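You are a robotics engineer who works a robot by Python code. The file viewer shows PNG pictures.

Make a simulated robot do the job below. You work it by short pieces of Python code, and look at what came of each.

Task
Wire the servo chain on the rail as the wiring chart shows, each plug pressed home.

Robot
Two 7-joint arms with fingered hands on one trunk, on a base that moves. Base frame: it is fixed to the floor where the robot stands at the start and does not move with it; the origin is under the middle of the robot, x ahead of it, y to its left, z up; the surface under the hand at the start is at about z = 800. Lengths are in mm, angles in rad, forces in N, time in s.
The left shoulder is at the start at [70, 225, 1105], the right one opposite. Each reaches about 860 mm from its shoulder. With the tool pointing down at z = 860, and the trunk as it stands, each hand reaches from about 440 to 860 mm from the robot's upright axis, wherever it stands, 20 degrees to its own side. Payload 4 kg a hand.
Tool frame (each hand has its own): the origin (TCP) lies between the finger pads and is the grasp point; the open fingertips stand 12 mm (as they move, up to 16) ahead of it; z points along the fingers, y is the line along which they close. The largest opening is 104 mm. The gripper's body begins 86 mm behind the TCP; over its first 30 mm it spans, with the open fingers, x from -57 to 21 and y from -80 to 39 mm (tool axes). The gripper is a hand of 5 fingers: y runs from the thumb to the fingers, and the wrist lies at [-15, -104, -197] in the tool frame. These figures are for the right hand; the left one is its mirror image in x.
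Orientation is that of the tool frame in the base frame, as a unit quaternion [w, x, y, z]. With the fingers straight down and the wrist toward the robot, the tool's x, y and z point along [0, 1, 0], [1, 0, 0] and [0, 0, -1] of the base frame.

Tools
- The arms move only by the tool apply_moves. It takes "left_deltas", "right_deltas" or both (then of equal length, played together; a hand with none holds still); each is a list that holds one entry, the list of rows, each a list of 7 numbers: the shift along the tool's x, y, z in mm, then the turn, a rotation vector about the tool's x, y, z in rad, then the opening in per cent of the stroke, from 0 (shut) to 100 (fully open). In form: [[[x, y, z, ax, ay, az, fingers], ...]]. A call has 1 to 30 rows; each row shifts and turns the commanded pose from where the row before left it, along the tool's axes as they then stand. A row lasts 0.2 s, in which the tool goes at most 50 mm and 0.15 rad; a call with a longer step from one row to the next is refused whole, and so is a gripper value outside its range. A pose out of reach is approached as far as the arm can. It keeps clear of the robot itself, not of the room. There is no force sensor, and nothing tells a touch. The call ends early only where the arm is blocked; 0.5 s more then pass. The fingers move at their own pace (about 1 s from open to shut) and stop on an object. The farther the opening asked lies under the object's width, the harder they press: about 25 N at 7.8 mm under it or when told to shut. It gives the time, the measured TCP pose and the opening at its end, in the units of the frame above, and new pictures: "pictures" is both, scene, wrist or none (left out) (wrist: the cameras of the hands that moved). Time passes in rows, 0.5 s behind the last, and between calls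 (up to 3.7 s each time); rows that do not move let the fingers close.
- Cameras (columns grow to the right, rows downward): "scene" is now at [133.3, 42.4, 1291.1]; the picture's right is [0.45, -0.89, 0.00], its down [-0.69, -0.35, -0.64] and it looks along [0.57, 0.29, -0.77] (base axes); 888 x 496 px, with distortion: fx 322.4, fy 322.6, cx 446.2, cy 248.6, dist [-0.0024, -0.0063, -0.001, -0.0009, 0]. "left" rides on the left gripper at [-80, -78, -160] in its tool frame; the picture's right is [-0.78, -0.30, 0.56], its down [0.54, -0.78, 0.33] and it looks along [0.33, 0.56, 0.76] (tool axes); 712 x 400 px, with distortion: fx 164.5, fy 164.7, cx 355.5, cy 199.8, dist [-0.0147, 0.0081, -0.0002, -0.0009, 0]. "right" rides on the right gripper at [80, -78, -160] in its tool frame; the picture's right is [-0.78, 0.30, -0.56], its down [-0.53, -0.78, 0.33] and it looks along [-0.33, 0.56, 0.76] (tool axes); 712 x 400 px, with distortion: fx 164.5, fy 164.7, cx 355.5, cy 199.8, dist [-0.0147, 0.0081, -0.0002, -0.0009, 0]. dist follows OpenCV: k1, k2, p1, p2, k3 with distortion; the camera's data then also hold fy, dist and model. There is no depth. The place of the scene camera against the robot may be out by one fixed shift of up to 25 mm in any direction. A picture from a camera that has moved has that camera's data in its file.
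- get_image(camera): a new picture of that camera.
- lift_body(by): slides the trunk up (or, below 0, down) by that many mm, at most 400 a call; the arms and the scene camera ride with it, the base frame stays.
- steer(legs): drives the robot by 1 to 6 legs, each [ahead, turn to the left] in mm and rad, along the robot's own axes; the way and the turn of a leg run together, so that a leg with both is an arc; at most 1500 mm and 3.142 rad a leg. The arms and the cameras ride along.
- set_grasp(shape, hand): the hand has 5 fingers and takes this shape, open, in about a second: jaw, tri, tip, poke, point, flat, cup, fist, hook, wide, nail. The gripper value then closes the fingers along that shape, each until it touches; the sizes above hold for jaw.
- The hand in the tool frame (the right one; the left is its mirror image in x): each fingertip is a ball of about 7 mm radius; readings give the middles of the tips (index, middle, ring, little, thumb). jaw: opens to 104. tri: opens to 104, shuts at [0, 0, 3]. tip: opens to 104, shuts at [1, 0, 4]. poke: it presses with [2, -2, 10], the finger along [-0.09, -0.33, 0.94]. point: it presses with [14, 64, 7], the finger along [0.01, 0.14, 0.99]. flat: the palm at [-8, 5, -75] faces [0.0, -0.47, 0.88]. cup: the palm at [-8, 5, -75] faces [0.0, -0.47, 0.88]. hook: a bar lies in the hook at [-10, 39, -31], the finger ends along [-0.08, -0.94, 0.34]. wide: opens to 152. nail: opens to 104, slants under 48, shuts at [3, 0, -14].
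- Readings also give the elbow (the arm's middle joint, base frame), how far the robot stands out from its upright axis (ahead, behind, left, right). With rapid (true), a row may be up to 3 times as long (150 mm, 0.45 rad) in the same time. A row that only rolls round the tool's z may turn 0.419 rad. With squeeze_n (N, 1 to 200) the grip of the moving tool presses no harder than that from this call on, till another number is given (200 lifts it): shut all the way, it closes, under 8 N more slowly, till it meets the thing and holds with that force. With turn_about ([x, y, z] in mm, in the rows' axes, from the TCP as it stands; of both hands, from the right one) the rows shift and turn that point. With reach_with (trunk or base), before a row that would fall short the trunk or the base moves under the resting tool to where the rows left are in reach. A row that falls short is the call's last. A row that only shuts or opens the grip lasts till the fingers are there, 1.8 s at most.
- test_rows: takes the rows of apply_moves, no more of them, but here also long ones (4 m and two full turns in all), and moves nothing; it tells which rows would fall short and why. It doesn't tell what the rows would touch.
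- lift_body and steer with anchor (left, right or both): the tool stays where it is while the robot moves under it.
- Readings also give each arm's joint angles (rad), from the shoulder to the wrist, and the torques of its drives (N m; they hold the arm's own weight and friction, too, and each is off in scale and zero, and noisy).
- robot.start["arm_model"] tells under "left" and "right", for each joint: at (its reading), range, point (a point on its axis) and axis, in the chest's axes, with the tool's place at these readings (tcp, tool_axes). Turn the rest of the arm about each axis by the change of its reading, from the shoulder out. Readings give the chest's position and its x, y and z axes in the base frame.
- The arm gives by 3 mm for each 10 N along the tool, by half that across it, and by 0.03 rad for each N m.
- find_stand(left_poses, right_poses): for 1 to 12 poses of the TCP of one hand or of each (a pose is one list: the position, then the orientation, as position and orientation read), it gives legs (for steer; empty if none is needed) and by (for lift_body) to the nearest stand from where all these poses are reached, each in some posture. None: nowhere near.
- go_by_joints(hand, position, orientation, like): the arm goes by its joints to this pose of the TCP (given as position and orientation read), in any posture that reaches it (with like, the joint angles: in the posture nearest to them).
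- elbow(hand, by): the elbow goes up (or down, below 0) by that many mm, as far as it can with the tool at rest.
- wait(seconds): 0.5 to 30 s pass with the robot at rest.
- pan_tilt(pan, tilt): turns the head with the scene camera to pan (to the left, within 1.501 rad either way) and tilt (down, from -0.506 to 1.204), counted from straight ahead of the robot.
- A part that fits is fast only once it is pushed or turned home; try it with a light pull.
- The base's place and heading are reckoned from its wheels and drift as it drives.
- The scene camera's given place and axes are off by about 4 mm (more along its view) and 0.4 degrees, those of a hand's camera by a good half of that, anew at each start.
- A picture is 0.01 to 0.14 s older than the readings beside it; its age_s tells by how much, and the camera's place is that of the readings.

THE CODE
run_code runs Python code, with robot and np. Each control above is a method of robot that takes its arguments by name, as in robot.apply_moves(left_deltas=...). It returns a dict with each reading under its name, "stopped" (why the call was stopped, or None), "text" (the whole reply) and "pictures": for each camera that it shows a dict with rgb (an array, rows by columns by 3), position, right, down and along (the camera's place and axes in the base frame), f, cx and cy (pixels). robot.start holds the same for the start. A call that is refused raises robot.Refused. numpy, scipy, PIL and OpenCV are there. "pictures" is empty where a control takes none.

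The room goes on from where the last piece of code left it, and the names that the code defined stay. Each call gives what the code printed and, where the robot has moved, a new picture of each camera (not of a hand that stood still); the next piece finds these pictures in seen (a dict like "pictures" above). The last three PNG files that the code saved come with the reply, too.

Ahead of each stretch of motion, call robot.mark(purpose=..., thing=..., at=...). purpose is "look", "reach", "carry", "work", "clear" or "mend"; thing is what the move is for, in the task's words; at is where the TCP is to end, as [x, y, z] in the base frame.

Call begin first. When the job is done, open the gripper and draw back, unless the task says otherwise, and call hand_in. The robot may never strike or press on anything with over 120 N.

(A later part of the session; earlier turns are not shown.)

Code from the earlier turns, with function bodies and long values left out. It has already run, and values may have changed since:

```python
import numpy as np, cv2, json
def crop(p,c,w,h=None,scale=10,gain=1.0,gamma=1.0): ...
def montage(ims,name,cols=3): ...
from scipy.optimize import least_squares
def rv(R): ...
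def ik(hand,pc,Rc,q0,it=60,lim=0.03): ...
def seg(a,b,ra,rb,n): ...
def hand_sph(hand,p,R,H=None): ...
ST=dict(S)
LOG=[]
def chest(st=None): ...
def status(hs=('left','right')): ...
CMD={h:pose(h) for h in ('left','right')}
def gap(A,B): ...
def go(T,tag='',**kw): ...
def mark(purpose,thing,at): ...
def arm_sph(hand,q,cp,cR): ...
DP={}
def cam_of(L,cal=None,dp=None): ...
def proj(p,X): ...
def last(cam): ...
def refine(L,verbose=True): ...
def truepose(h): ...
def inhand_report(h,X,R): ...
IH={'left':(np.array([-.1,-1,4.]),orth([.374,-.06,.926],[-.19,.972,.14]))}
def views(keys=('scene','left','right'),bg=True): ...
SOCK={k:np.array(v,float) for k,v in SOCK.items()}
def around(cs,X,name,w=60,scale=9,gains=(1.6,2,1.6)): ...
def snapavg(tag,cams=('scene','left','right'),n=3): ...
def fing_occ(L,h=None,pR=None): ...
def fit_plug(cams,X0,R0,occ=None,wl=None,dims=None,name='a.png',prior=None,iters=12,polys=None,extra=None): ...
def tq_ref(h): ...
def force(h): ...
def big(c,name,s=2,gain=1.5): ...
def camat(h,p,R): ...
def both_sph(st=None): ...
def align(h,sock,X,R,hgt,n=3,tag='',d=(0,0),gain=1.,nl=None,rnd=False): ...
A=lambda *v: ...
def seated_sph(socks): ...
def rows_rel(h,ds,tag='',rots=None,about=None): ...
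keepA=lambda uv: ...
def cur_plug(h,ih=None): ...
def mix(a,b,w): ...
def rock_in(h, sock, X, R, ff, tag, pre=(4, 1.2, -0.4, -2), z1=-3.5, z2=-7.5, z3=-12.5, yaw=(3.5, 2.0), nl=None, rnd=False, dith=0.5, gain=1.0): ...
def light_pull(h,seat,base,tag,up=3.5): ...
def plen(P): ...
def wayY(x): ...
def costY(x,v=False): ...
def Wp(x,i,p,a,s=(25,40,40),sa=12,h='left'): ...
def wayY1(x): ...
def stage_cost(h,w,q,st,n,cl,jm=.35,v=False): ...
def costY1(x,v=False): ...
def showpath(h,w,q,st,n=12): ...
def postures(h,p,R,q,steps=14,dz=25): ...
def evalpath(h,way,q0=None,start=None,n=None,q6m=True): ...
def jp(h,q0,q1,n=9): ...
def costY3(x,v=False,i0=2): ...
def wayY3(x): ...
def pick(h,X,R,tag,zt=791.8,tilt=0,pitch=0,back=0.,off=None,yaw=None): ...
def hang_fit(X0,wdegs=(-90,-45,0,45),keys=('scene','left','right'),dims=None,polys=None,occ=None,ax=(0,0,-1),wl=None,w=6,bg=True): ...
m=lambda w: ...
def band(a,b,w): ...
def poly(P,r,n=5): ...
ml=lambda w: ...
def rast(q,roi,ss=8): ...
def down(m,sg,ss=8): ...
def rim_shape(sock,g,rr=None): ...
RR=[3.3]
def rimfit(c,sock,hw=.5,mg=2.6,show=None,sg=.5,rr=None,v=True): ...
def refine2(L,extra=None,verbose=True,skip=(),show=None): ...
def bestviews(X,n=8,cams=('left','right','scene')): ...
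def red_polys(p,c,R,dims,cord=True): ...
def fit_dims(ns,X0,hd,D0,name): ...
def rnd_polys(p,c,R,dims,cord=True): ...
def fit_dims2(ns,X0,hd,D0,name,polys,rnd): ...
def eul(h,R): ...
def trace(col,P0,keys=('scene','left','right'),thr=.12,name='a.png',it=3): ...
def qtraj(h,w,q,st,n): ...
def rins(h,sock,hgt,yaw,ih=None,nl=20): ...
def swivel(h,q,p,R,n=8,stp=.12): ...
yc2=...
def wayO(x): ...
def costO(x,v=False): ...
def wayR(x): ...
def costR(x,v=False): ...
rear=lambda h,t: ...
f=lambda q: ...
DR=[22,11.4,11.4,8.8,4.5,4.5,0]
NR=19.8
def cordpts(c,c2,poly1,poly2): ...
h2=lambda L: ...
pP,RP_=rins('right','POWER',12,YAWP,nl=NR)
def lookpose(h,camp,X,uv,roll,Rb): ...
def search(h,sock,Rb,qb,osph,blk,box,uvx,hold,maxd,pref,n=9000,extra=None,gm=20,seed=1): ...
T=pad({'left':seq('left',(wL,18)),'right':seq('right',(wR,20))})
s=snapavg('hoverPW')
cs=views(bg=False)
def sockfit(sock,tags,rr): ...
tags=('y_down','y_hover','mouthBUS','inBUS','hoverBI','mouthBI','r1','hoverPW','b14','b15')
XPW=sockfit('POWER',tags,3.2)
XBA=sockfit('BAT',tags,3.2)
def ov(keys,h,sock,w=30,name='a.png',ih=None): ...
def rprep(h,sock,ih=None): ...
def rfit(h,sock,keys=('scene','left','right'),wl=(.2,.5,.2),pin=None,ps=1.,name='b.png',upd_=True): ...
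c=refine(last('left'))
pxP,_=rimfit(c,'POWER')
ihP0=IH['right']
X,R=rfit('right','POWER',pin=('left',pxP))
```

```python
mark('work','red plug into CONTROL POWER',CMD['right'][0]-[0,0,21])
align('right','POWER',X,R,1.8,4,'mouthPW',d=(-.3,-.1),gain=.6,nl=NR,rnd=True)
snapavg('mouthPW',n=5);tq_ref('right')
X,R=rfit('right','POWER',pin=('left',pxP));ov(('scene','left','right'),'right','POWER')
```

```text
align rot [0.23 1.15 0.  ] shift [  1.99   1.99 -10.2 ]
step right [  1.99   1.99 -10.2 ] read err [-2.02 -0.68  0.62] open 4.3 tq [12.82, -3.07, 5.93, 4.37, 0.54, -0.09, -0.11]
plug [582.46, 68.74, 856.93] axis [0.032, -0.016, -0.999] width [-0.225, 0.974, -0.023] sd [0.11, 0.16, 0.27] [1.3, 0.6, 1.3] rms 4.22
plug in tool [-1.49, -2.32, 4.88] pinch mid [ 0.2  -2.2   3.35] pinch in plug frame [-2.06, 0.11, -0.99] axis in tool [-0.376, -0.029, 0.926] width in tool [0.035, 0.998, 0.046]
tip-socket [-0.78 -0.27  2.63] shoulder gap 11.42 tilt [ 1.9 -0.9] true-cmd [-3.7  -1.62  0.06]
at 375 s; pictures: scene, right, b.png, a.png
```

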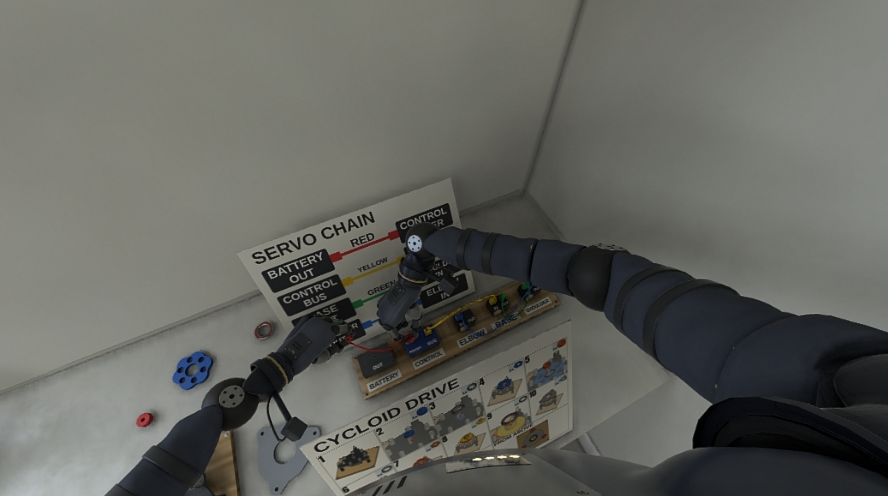

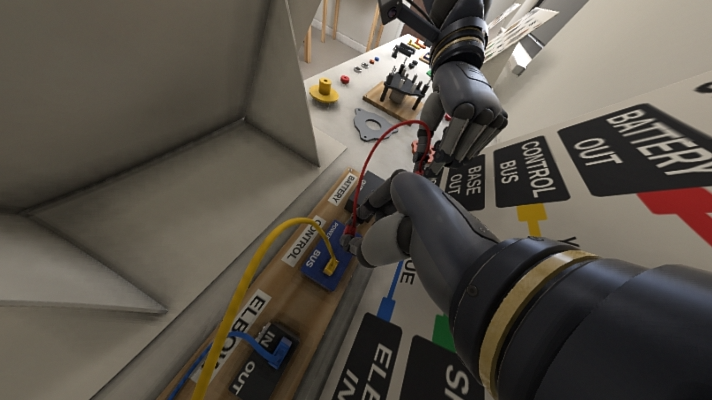

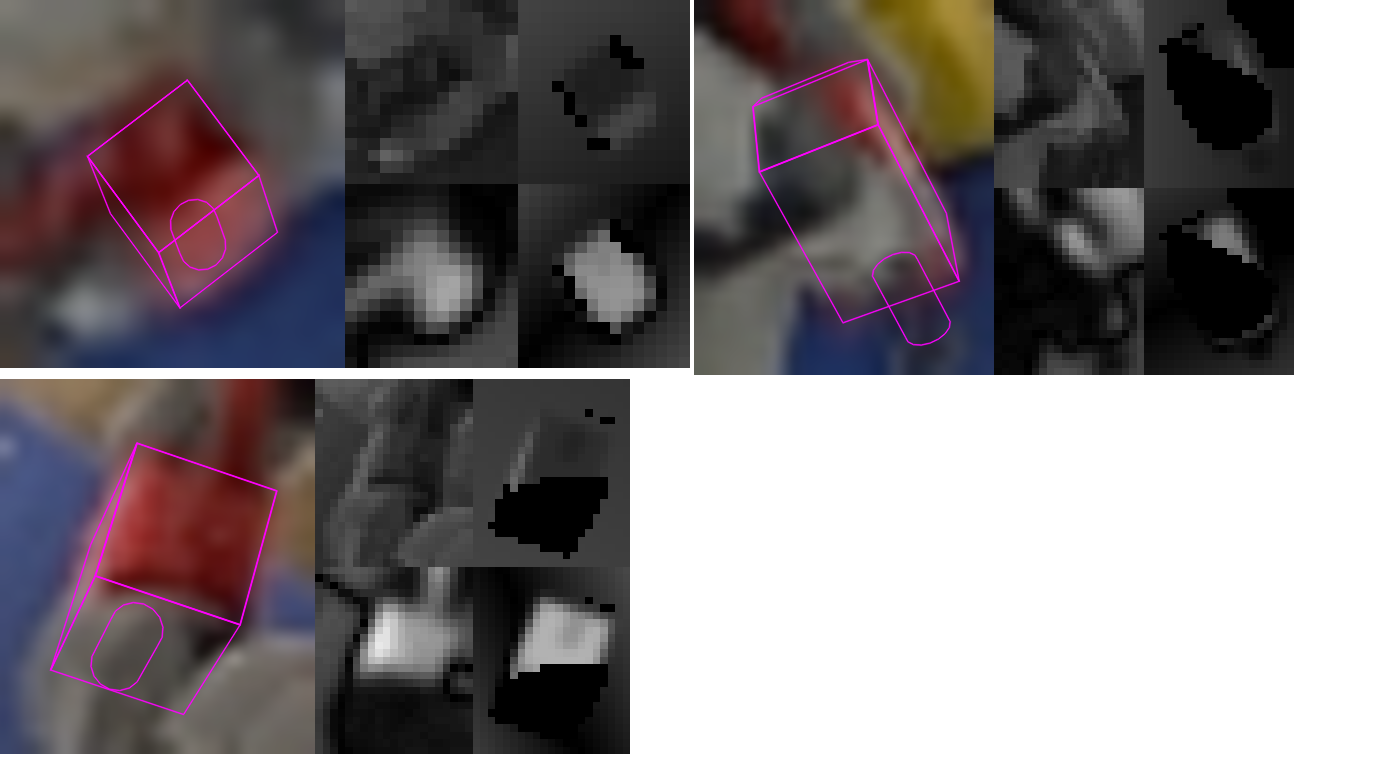

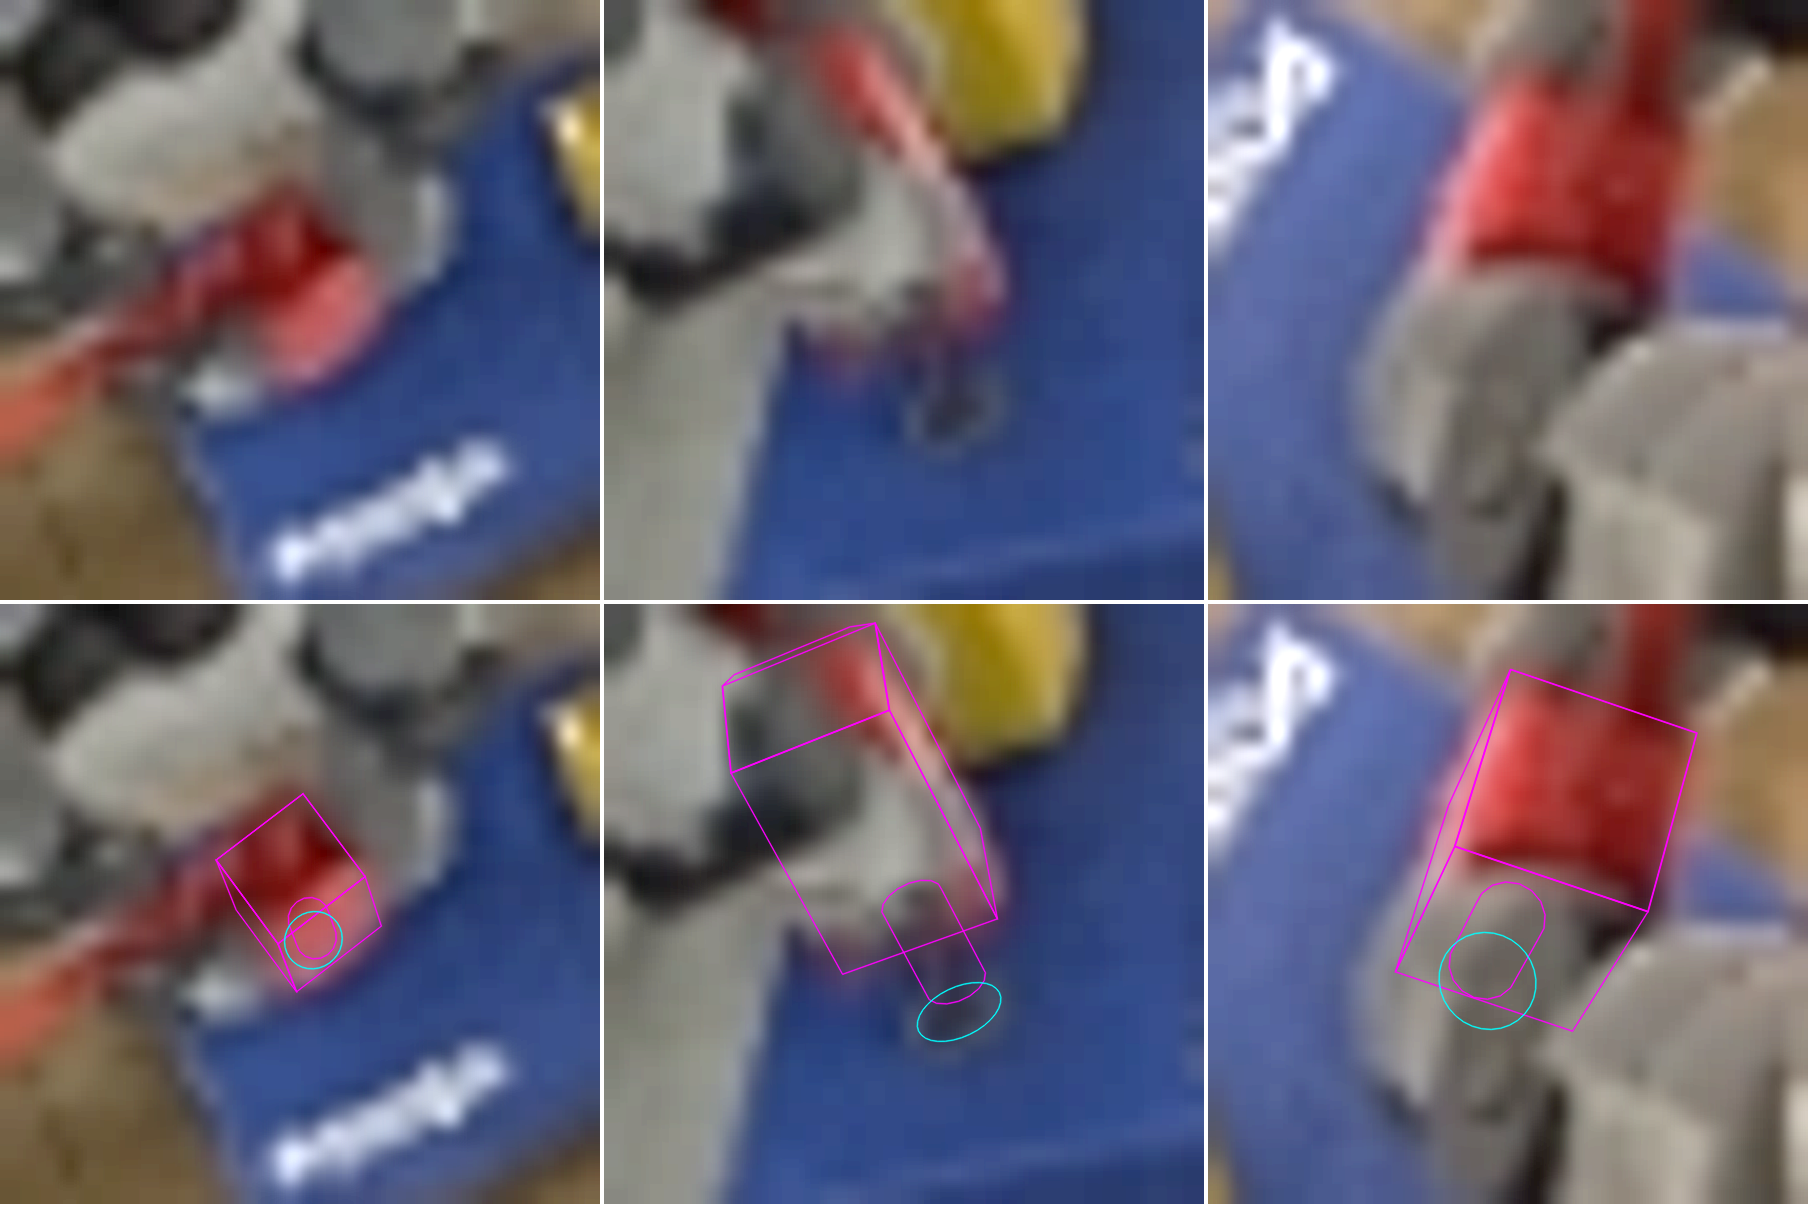

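```python
ihP=mix(ihP0,IH['right'],.5);IH['right']=ihP;X,R=rprep('right','POWER');free=truepose('right')[0]-CMD['right'][0]
def rdepth(h,sock,tag,ih,pin=None,keys=('scene','left','right')):
    snapavg(tag,n=3)
    for k in keys: refine(last(k),False)
    X,R=rprep(h,sock,ih);print('tool',truepose(h)[0],ST[h+'_fingertips'][0],ST[h+'_fingertips'][4]);force(h);ov(keys,h,sock,ih=ih)
rock_in('right','POWER',X,R,(.08,.35),'inPW',pre=(1.2,0,-1.3,-2.6),z1=-4,z2=-9,z3=-14,yaw=(3,2),nl=NR,rnd=True,dith=.4)
rdepth('right','POWER','inPW',ihP)
```

```text
tip-socket [-1.15  0.02  2.14] shoulder gap 10.93 tilt [ 0.5 -0.3] true-cmd [-3.7  -1.62  0.06]
rot [0.31 0.54 0.  ] shift [  0.99  -1.91 -16.12]
tip-socket [-0.06  0.11 -9.9 ] shoulder gap -1.10 tilt [-0.1  0.1] true-cmd [-3.34  0.2   4.16]
tool [583.71  70.95 850.02] [1.2, 7.2, 3.6] [-0.8, -11.6, 3.1]
force by hand [ 0.19  1.17 -9.42]
at 378 s; pictures: scene, right, a.png
```

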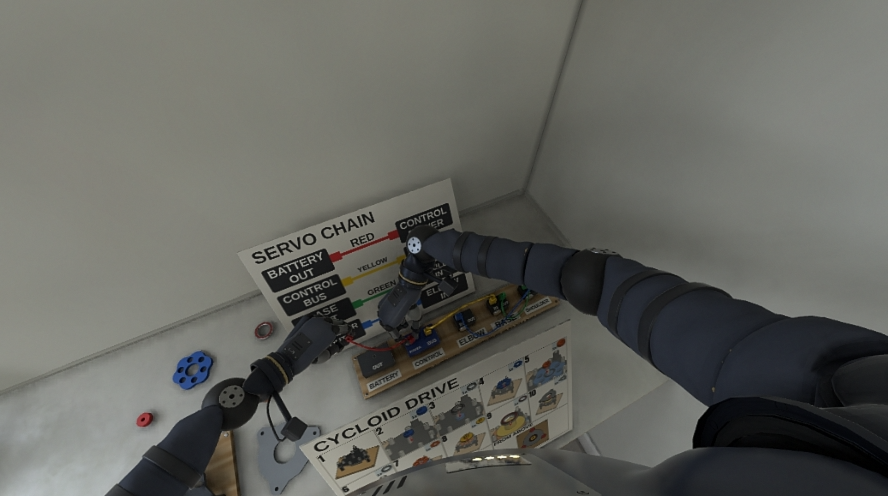

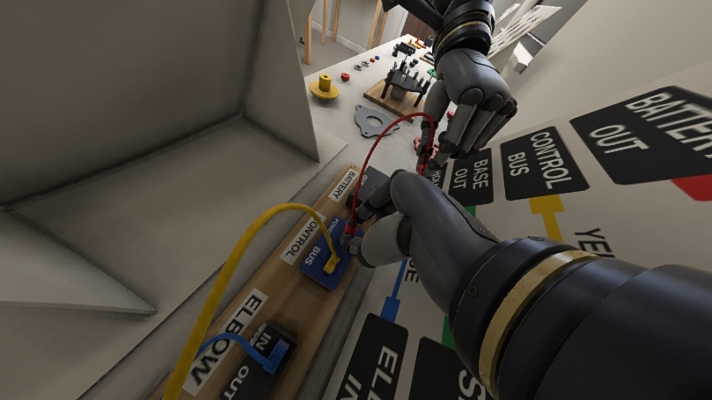

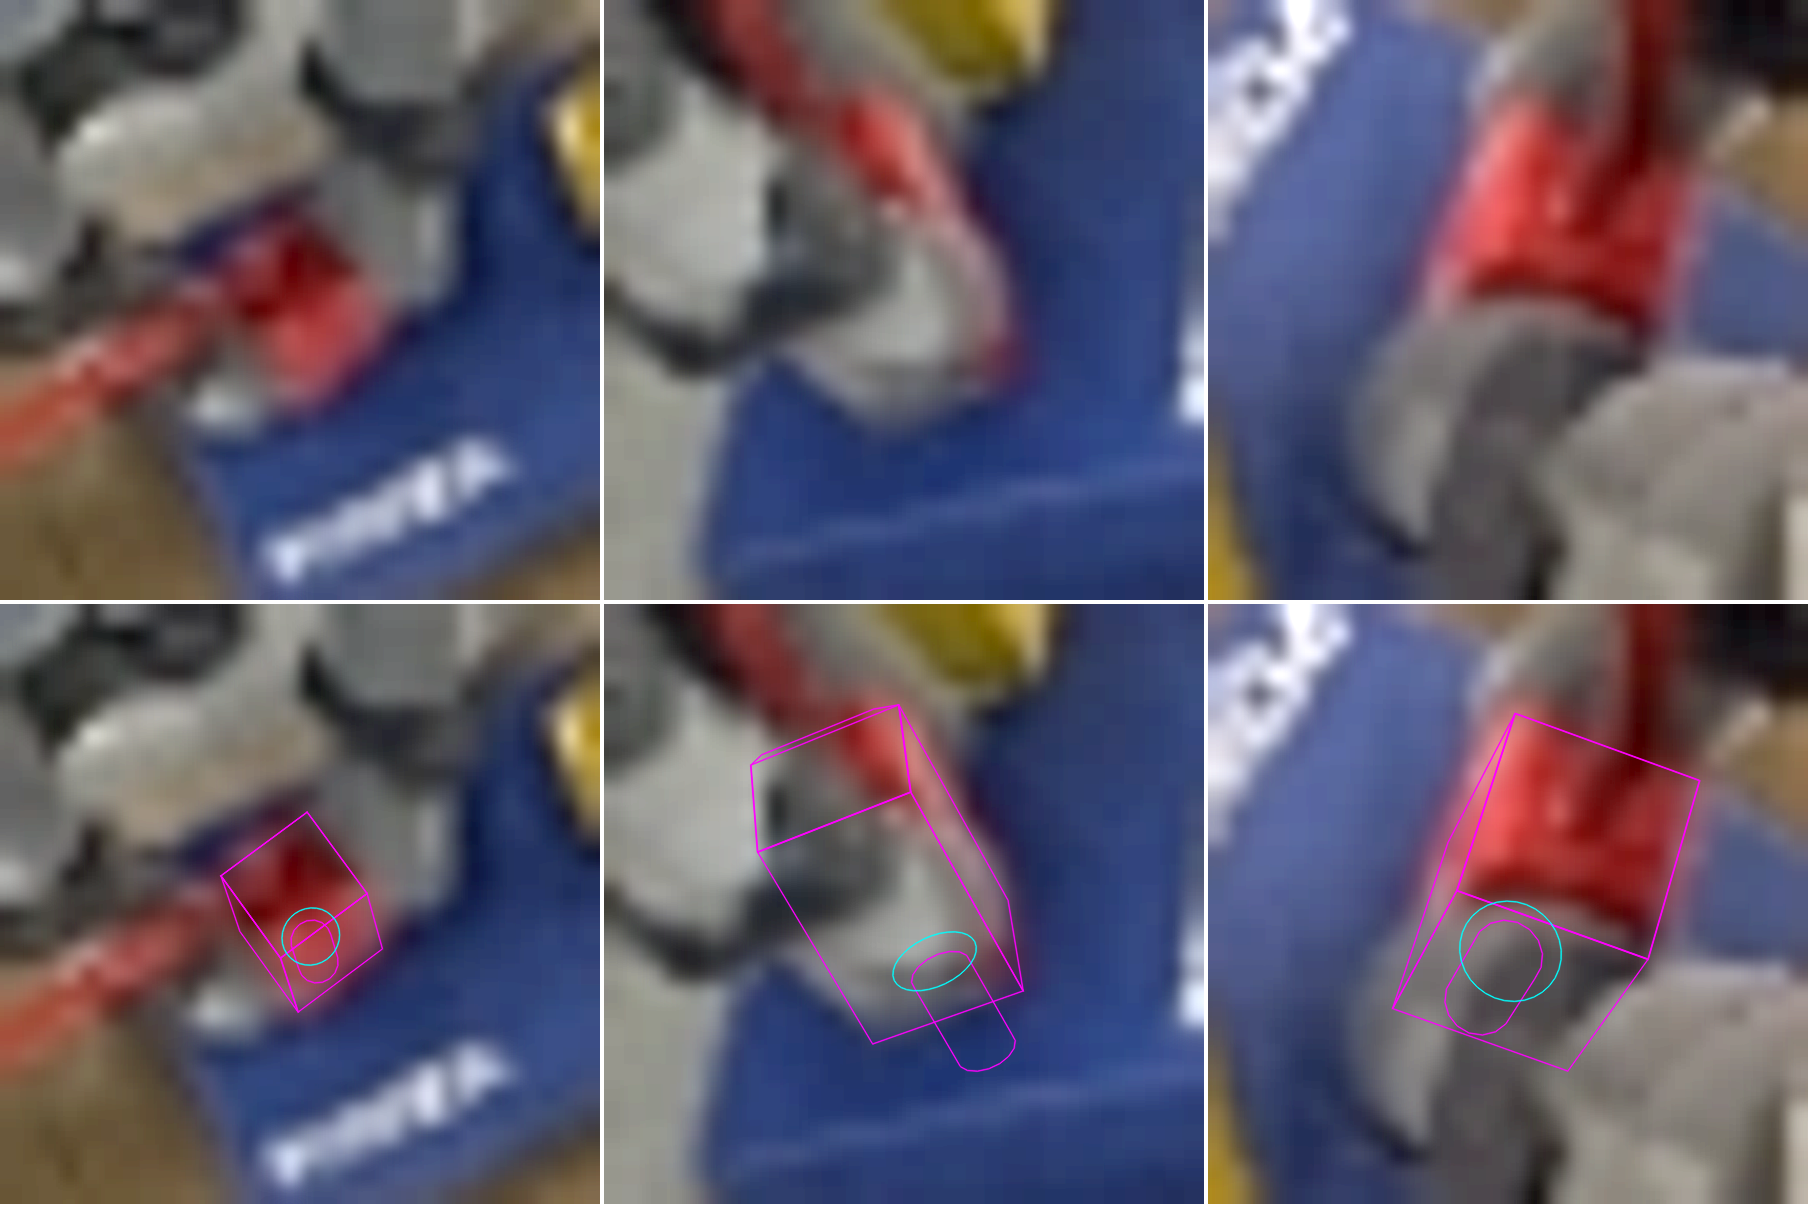

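```python
mark('work','press the red plug home in CONTROL POWER',A(583.7,70.8,849.5))
ds=[A(0,-.35,-1)*k for k in (.8,1.6,2.4,3.0,3.2)]
rows_rel('right',ds,'rp',rots=[(0,0,-1.5),(0,0,-1.5),(0,0,1.2),(0,0,1.0),(0,0,0)])
rdepth('right','POWER','rp2',ihP)
```

```text
tip-socket [ -0.05  -0.16 -10.33] shoulder gap -1.53 tilt [-0.2 -0. ] true-cmd [-3.26  1.09  6.94]
tool [583.8   70.72 849.59] [1.2, 7.2, 3.6] [-0.8, -11.6, 3.1]
force by hand [  1.18  -0.34 -15.63]
at 379 s; pictures: scene, a.png
```

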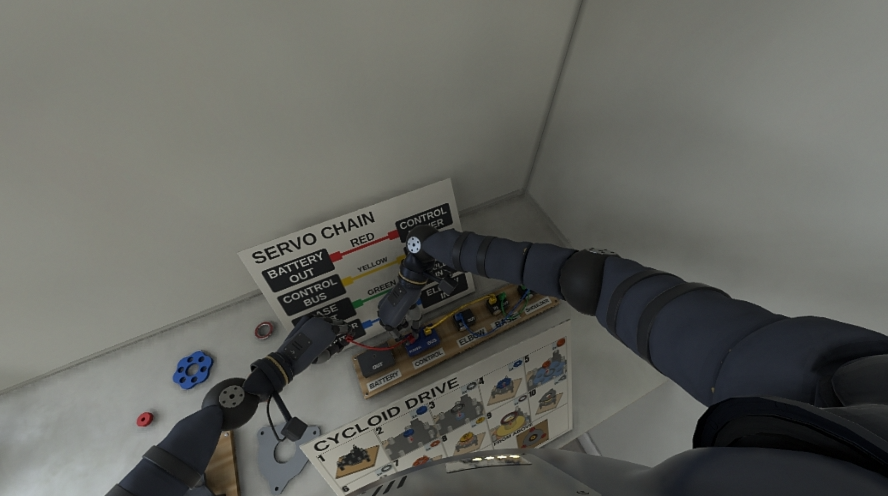

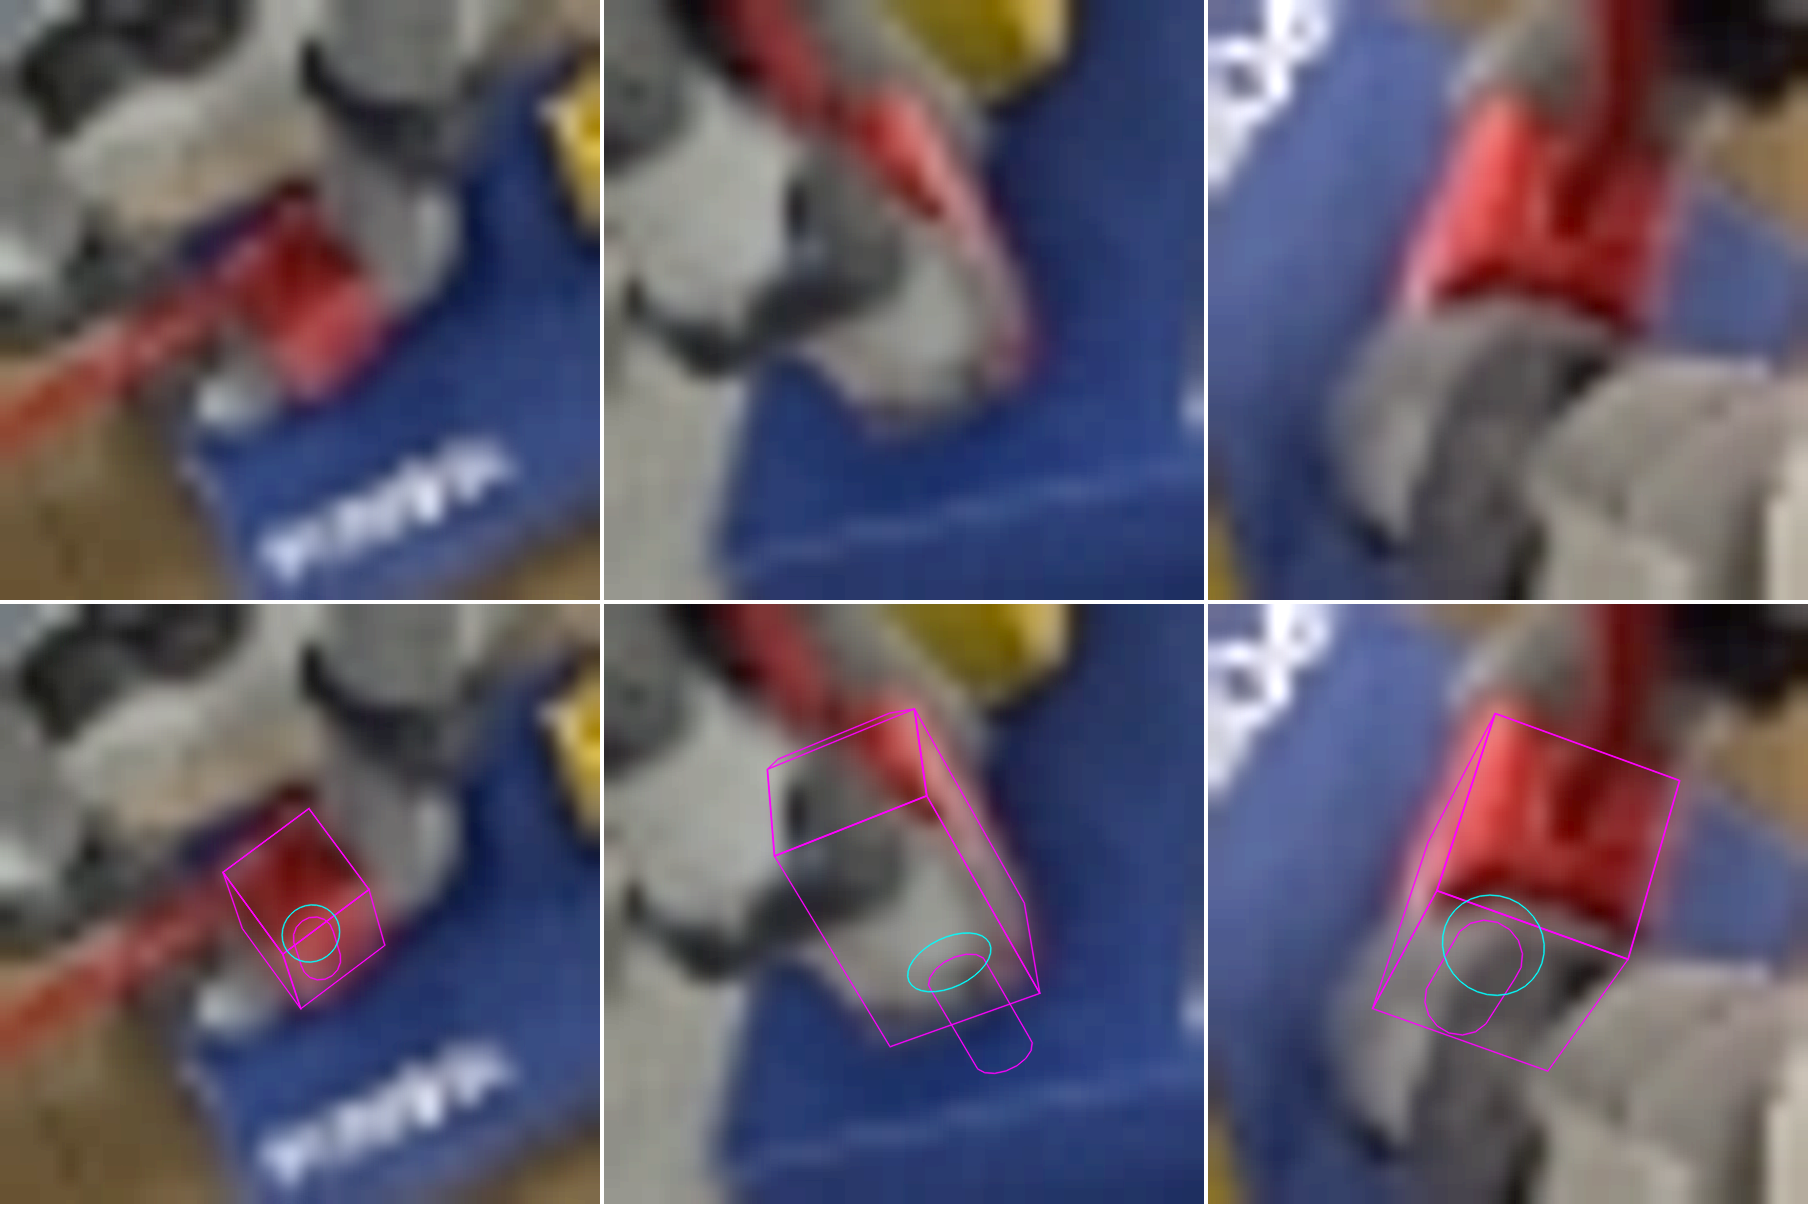

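```python
light_pull('right',A(583.6,70.9,850.8),free,'rpl')
rdepth('right','POWER','rpl2',ihP)
```

```text
tip-socket [-0.34  0.24 -7.18] shoulder gap 1.62 tilt [-0.3 -0. ] true-cmd [-3.79 -1.39  0.8 ]
tool [583.52  71.13 852.74] [0.8, 7.8, 5.3] [-1.9, -11.9, 2.8]
force by hand [0.32 2.17 0.78]
at 381 s; pictures: scene, right, a.png
```

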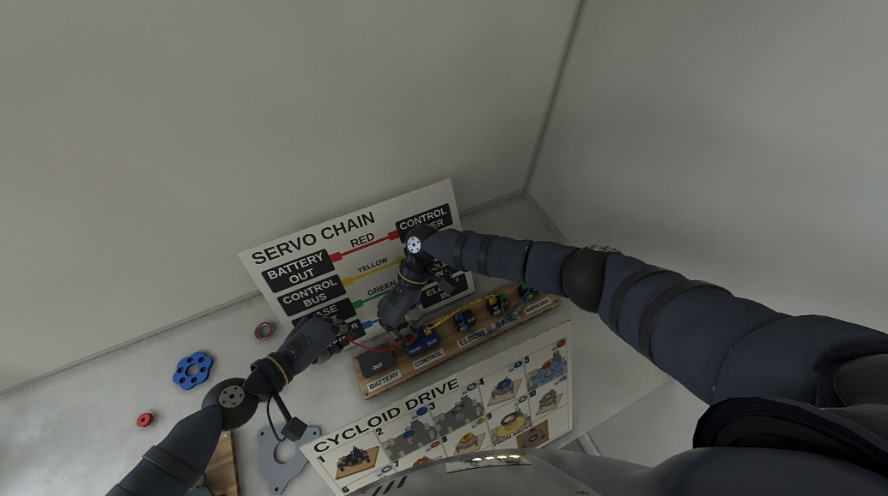

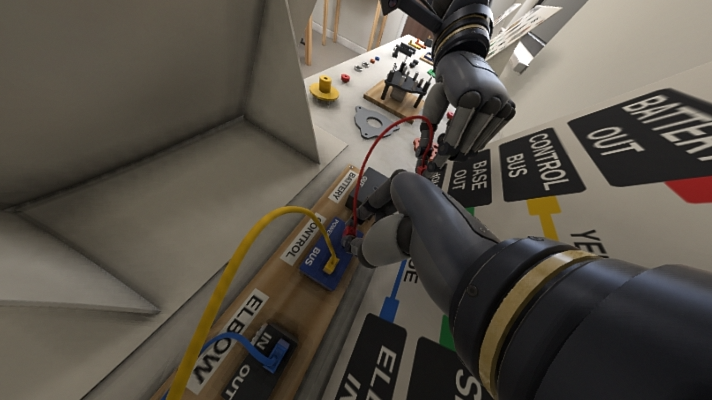

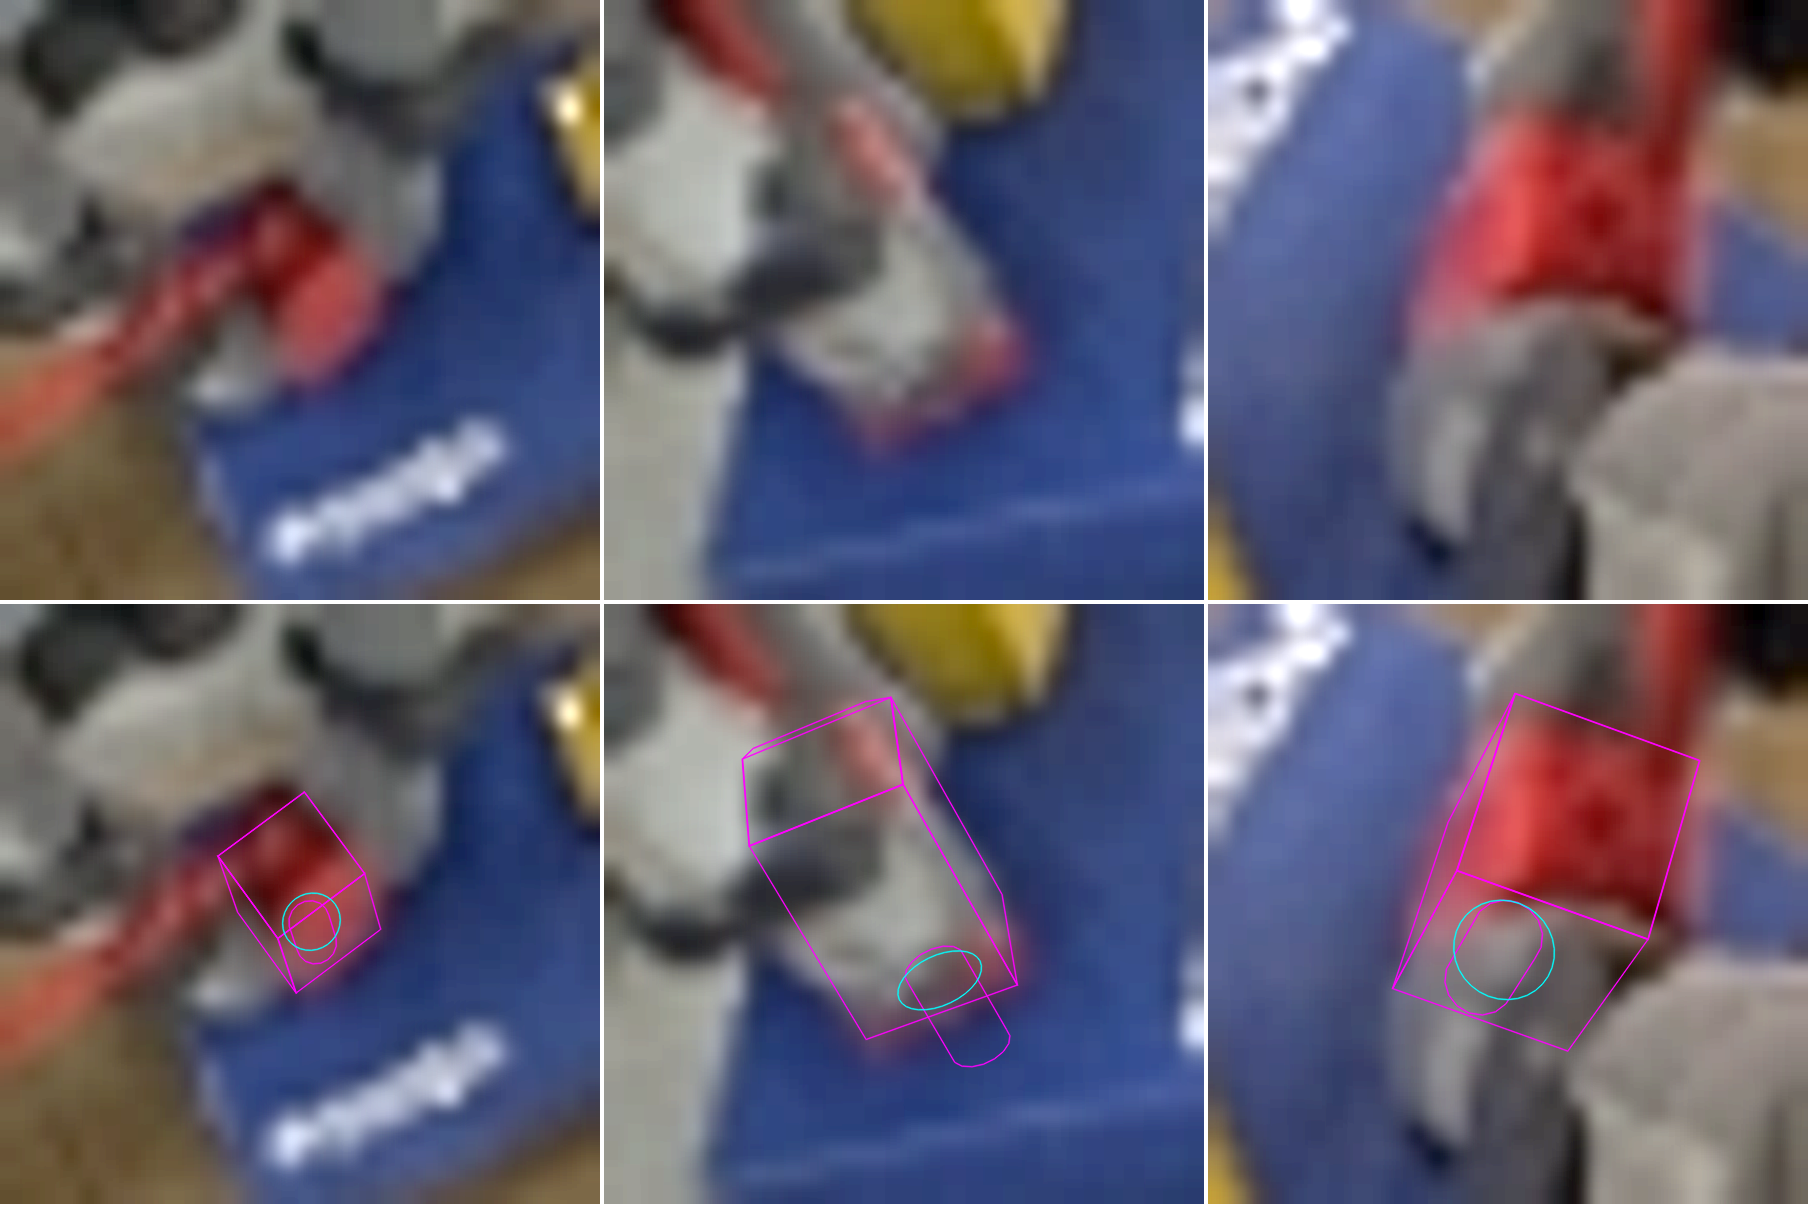

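```python
Xs=SOCK['POWER']+[0,0,11];_,Rs=cur_plug('right',ihP)
def fixed(tags,keys,sock,Xs,Rs,w=30,name='a.png'):
    ims=[]
    for t in tags:
        for k in keys:
            L=[l for l in LOG if l['cam']==k and l['tag']==t][-1];c=cam_of(L);sc=600//w
            im,o=crop(c,proj(c,SOCK[sock]+[0,0,8]),w,w,scale=sc,gain=2.6,gamma=.8);f=lambda q:((proj(c,q)-o+.5)*sc*16).astype(np.int32)
            for l,q in red_polys(c,Xs,Rs,DR,False)[:]: cv2.polylines(im,[cv2.convexHull(f(q))],True,(0,255,255),1,cv2.LINE_AA,4)
            ims.append(im)
    montage(ims,name,len(keys))
fixed(['rp2','rpl2'],('scene','left','right'),'POWER',Xs,Rs)
```

```text
at 381 s; pictures: a.png
```

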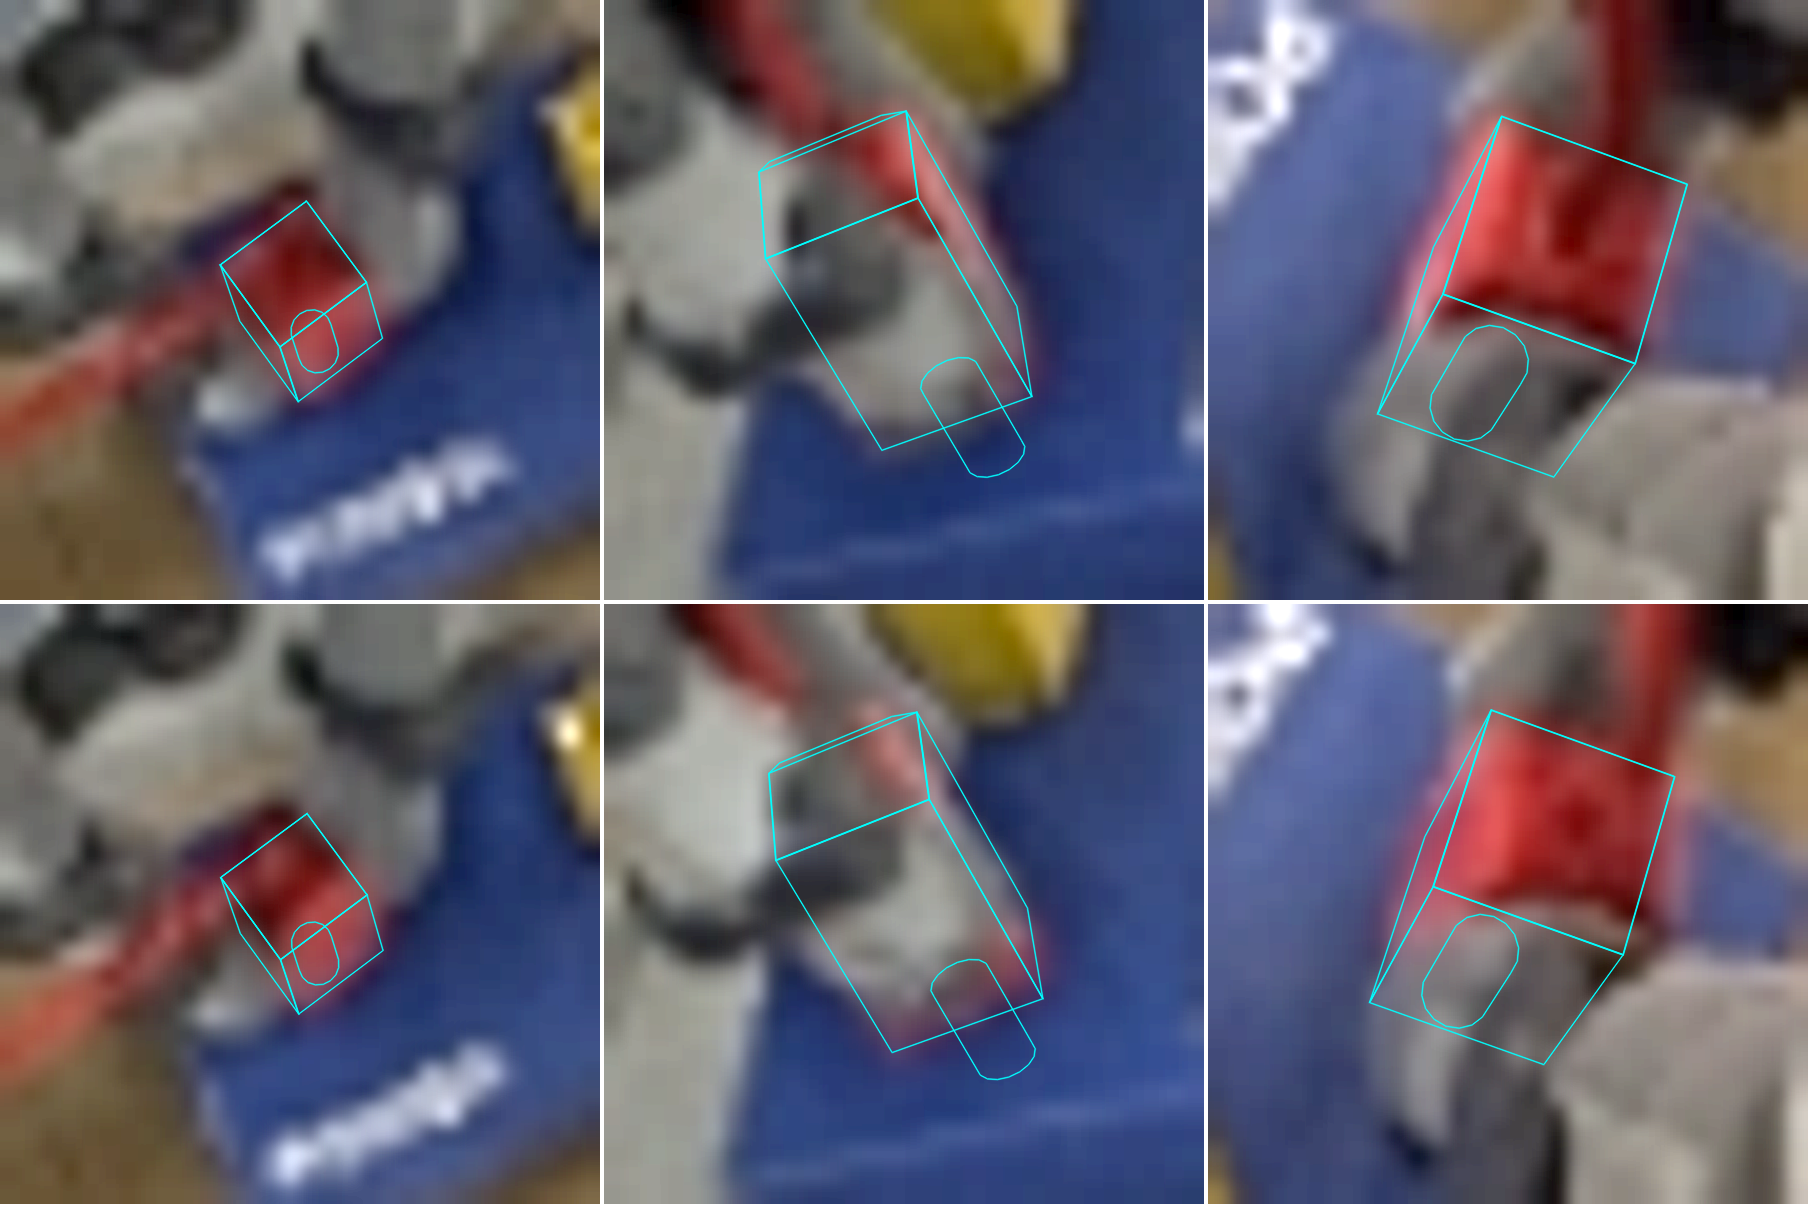

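```python
print(cam_of(last('right'))['position'],cam_of(last('left'))['position'],cam_of(last('scene'))['position'])
print(yc2.shape,yc2[::4]);print(eul('right',CMD['right'][1]),eul('left',CMD['left'][1]));status()
```

```text
[ 583.52  -10.59 1029.49] [ 489.89  272.07 1000.3 ] [ 362.12   89.15 1550.72]
(56, 4) [[ 584.     29.    856.      2.  ]
 [ 578.29   30.14  880.57    2.  ]
 [ 574.     31.    899.      2.  ]
 [ 566.     28.14  922.43    2.  ]
 [ 560.     26.    940.      2.  ]
 [ 555.43   11.14  956.      2.  ]
 [ 552.      0.    968.      2.  ]
 [ 553.71  -20.    964.57    2.  ]
 [ 555.    -35.    962.      2.  ]
 [ 561.29  -57.86  946.57    2.  ]
 [ 566.    -75.    935.      2.  ]
 [ 574.    -97.86  913.86    2.  ]
 [ 580.   -115.    898.      2.  ]
 [ 582.29 -127.    883.14    2.  ]]
[100.  21.   1.] [-59.   3.  28.]
t 380.8 chest [ 228.14  127.41 1382.4 ] head -14.3
left p [631.19 183.06 892.2 ] open 7.0 elbow [ 354.16  556.66 1143.4 ] q -0.29 0.76 -0.48 1.84 1.71 -0.25 -1.25 arm 104 cyc hand 27 chart
right p [585.01  70.08 853.2 ] open 3.1 elbow [ 457.37 -188.91 1148.4 ] q 0.76 0.14 -1.36 1.03 1.61 -1.28 -1.20 arm 31 chart hand 25 chart
at 381 s; pictures: none, as the robot has not moved
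```

```python
pH,RH=rins('left','BAT',12,-60,nl=NR);print(pH,eul('left',RH))
cp,cR=chest();qL,ok=ik('left',(pH-cp)@cR,cR.T@RH,np.array(ST['left_joint angles']),lim=.01);print(ok,qL)
osph=np.r_[arm_sph('left',qL,cp,cR)[6:],hand_sph('left',pH,RH)]
cL=camat('left',pH,RH);print(cL['position'])
rc=np.r_[seg((584,69,856),(572,72,915),3,6,6),seg((572,72,915),(555,110,960),6,12,6),seg((555,110,960),(570,152,930),12,6,6),seg((570,152,930),(584,154,878),6,3,6)]
ext=np.r_[yc2,rc,seated_sph(['POWER','BUS','ELB_IN'])]
blk=np.r_[yc2,seated_sph(['POWER','BUS'])]
Rb=CMD['right'][1];qb=np.array(ST['right_joint angles'])
out=search('right','BAT',Rb,qb,osph,blk,[(500,640),(-60,70),(900,1040)],(150,560),None,170,CMD['right'][0],n=14000,extra=ext,gm=20)
```

```text
[588.03 151.74 880.1 ] [-60.  22.   0.]
True [ 0.02  0.71 -0.66  1.84  1.1  -0.83 -0.23]
[ 534.07  213.88 1059.16]
13 {'table': 293, 'far': 1464, 'chart': 6913, 'rail': 3615, 'extra': 501, 'hand': 895, 'gus': 169, 'arm': 133, 'self': 1, 'blk': 2, 'cyc': 1}
3.56 [649.  46. 885.] [ 87. -26. -20.] cam [ 508.   20. 1017.] [350. 124.] az 30 el 48 rot 0.89 d 229 [ 0.8   0.35 -1.58  1.67  0.56 -0.97 -0.48]
3.67 [658.  65. 911.] [ 97. -30.   3.] cam [ 521.  -35. 1007.] [311. 147.] az 18 el 39 rot 0.90 d 255 [ 0.65  0.49 -1.34  1.66  1.07 -0.6  -1.15]
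3.78 [657.  37. 910.] [ 85. -18.  11.] cam [ 524.  -51. 1021.] [297. 148.] az 16 el 39 rot 0.78 d 275 [ 0.61  0.54 -1.25  1.63  1.27 -0.61 -1.08]
3.79 [647.  35. 889.] [ 93. -25. -35.] cam [ 508.   29. 1025.] [382. 121.] az 31 el 51 rot 0.99 d 230 [ 0.92  0.24 -1.73  1.64  0.58 -1.16 -0.51]
3.83 [655.  62. 923.] [ 96. -26.   9.] cam [ 524.  -46. 1019.] [299. 158.] az 17 el 40 rot 0.85 d 270 [ 0.63  0.51 -1.27  1.66  1.29 -0.62 -1.27]
3.92 [636.  -5. 896.] [ 73. -23. -38.] cam [ 509.   44. 1035.] [377.  78.] az 34 el 55 rot 1.00 d 230 [ 0.94  0.26 -1.72  1.64  0.59 -1.32 -0.18]
3.93 [665.  81. 926.] [ 98. -20.  13.] cam [ 551.  -39. 1029.] [287. 169.] az 10 el 43 rot 0.76 d 266 [ 0.64  0.42 -1.21  1.53  1.48 -0.75 -1.4 ]
3.98 [637.  59. 919.] [108. -27.  -1.] cam [ 525.  -57. 1028.] [330. 164.] az 16 el 39 rot 0.86 d 283 [ 0.71  0.5  -1.36  1.69  1.23 -0.76 -1.34]
at 381 s; pictures: none, as the robot has not moved
```

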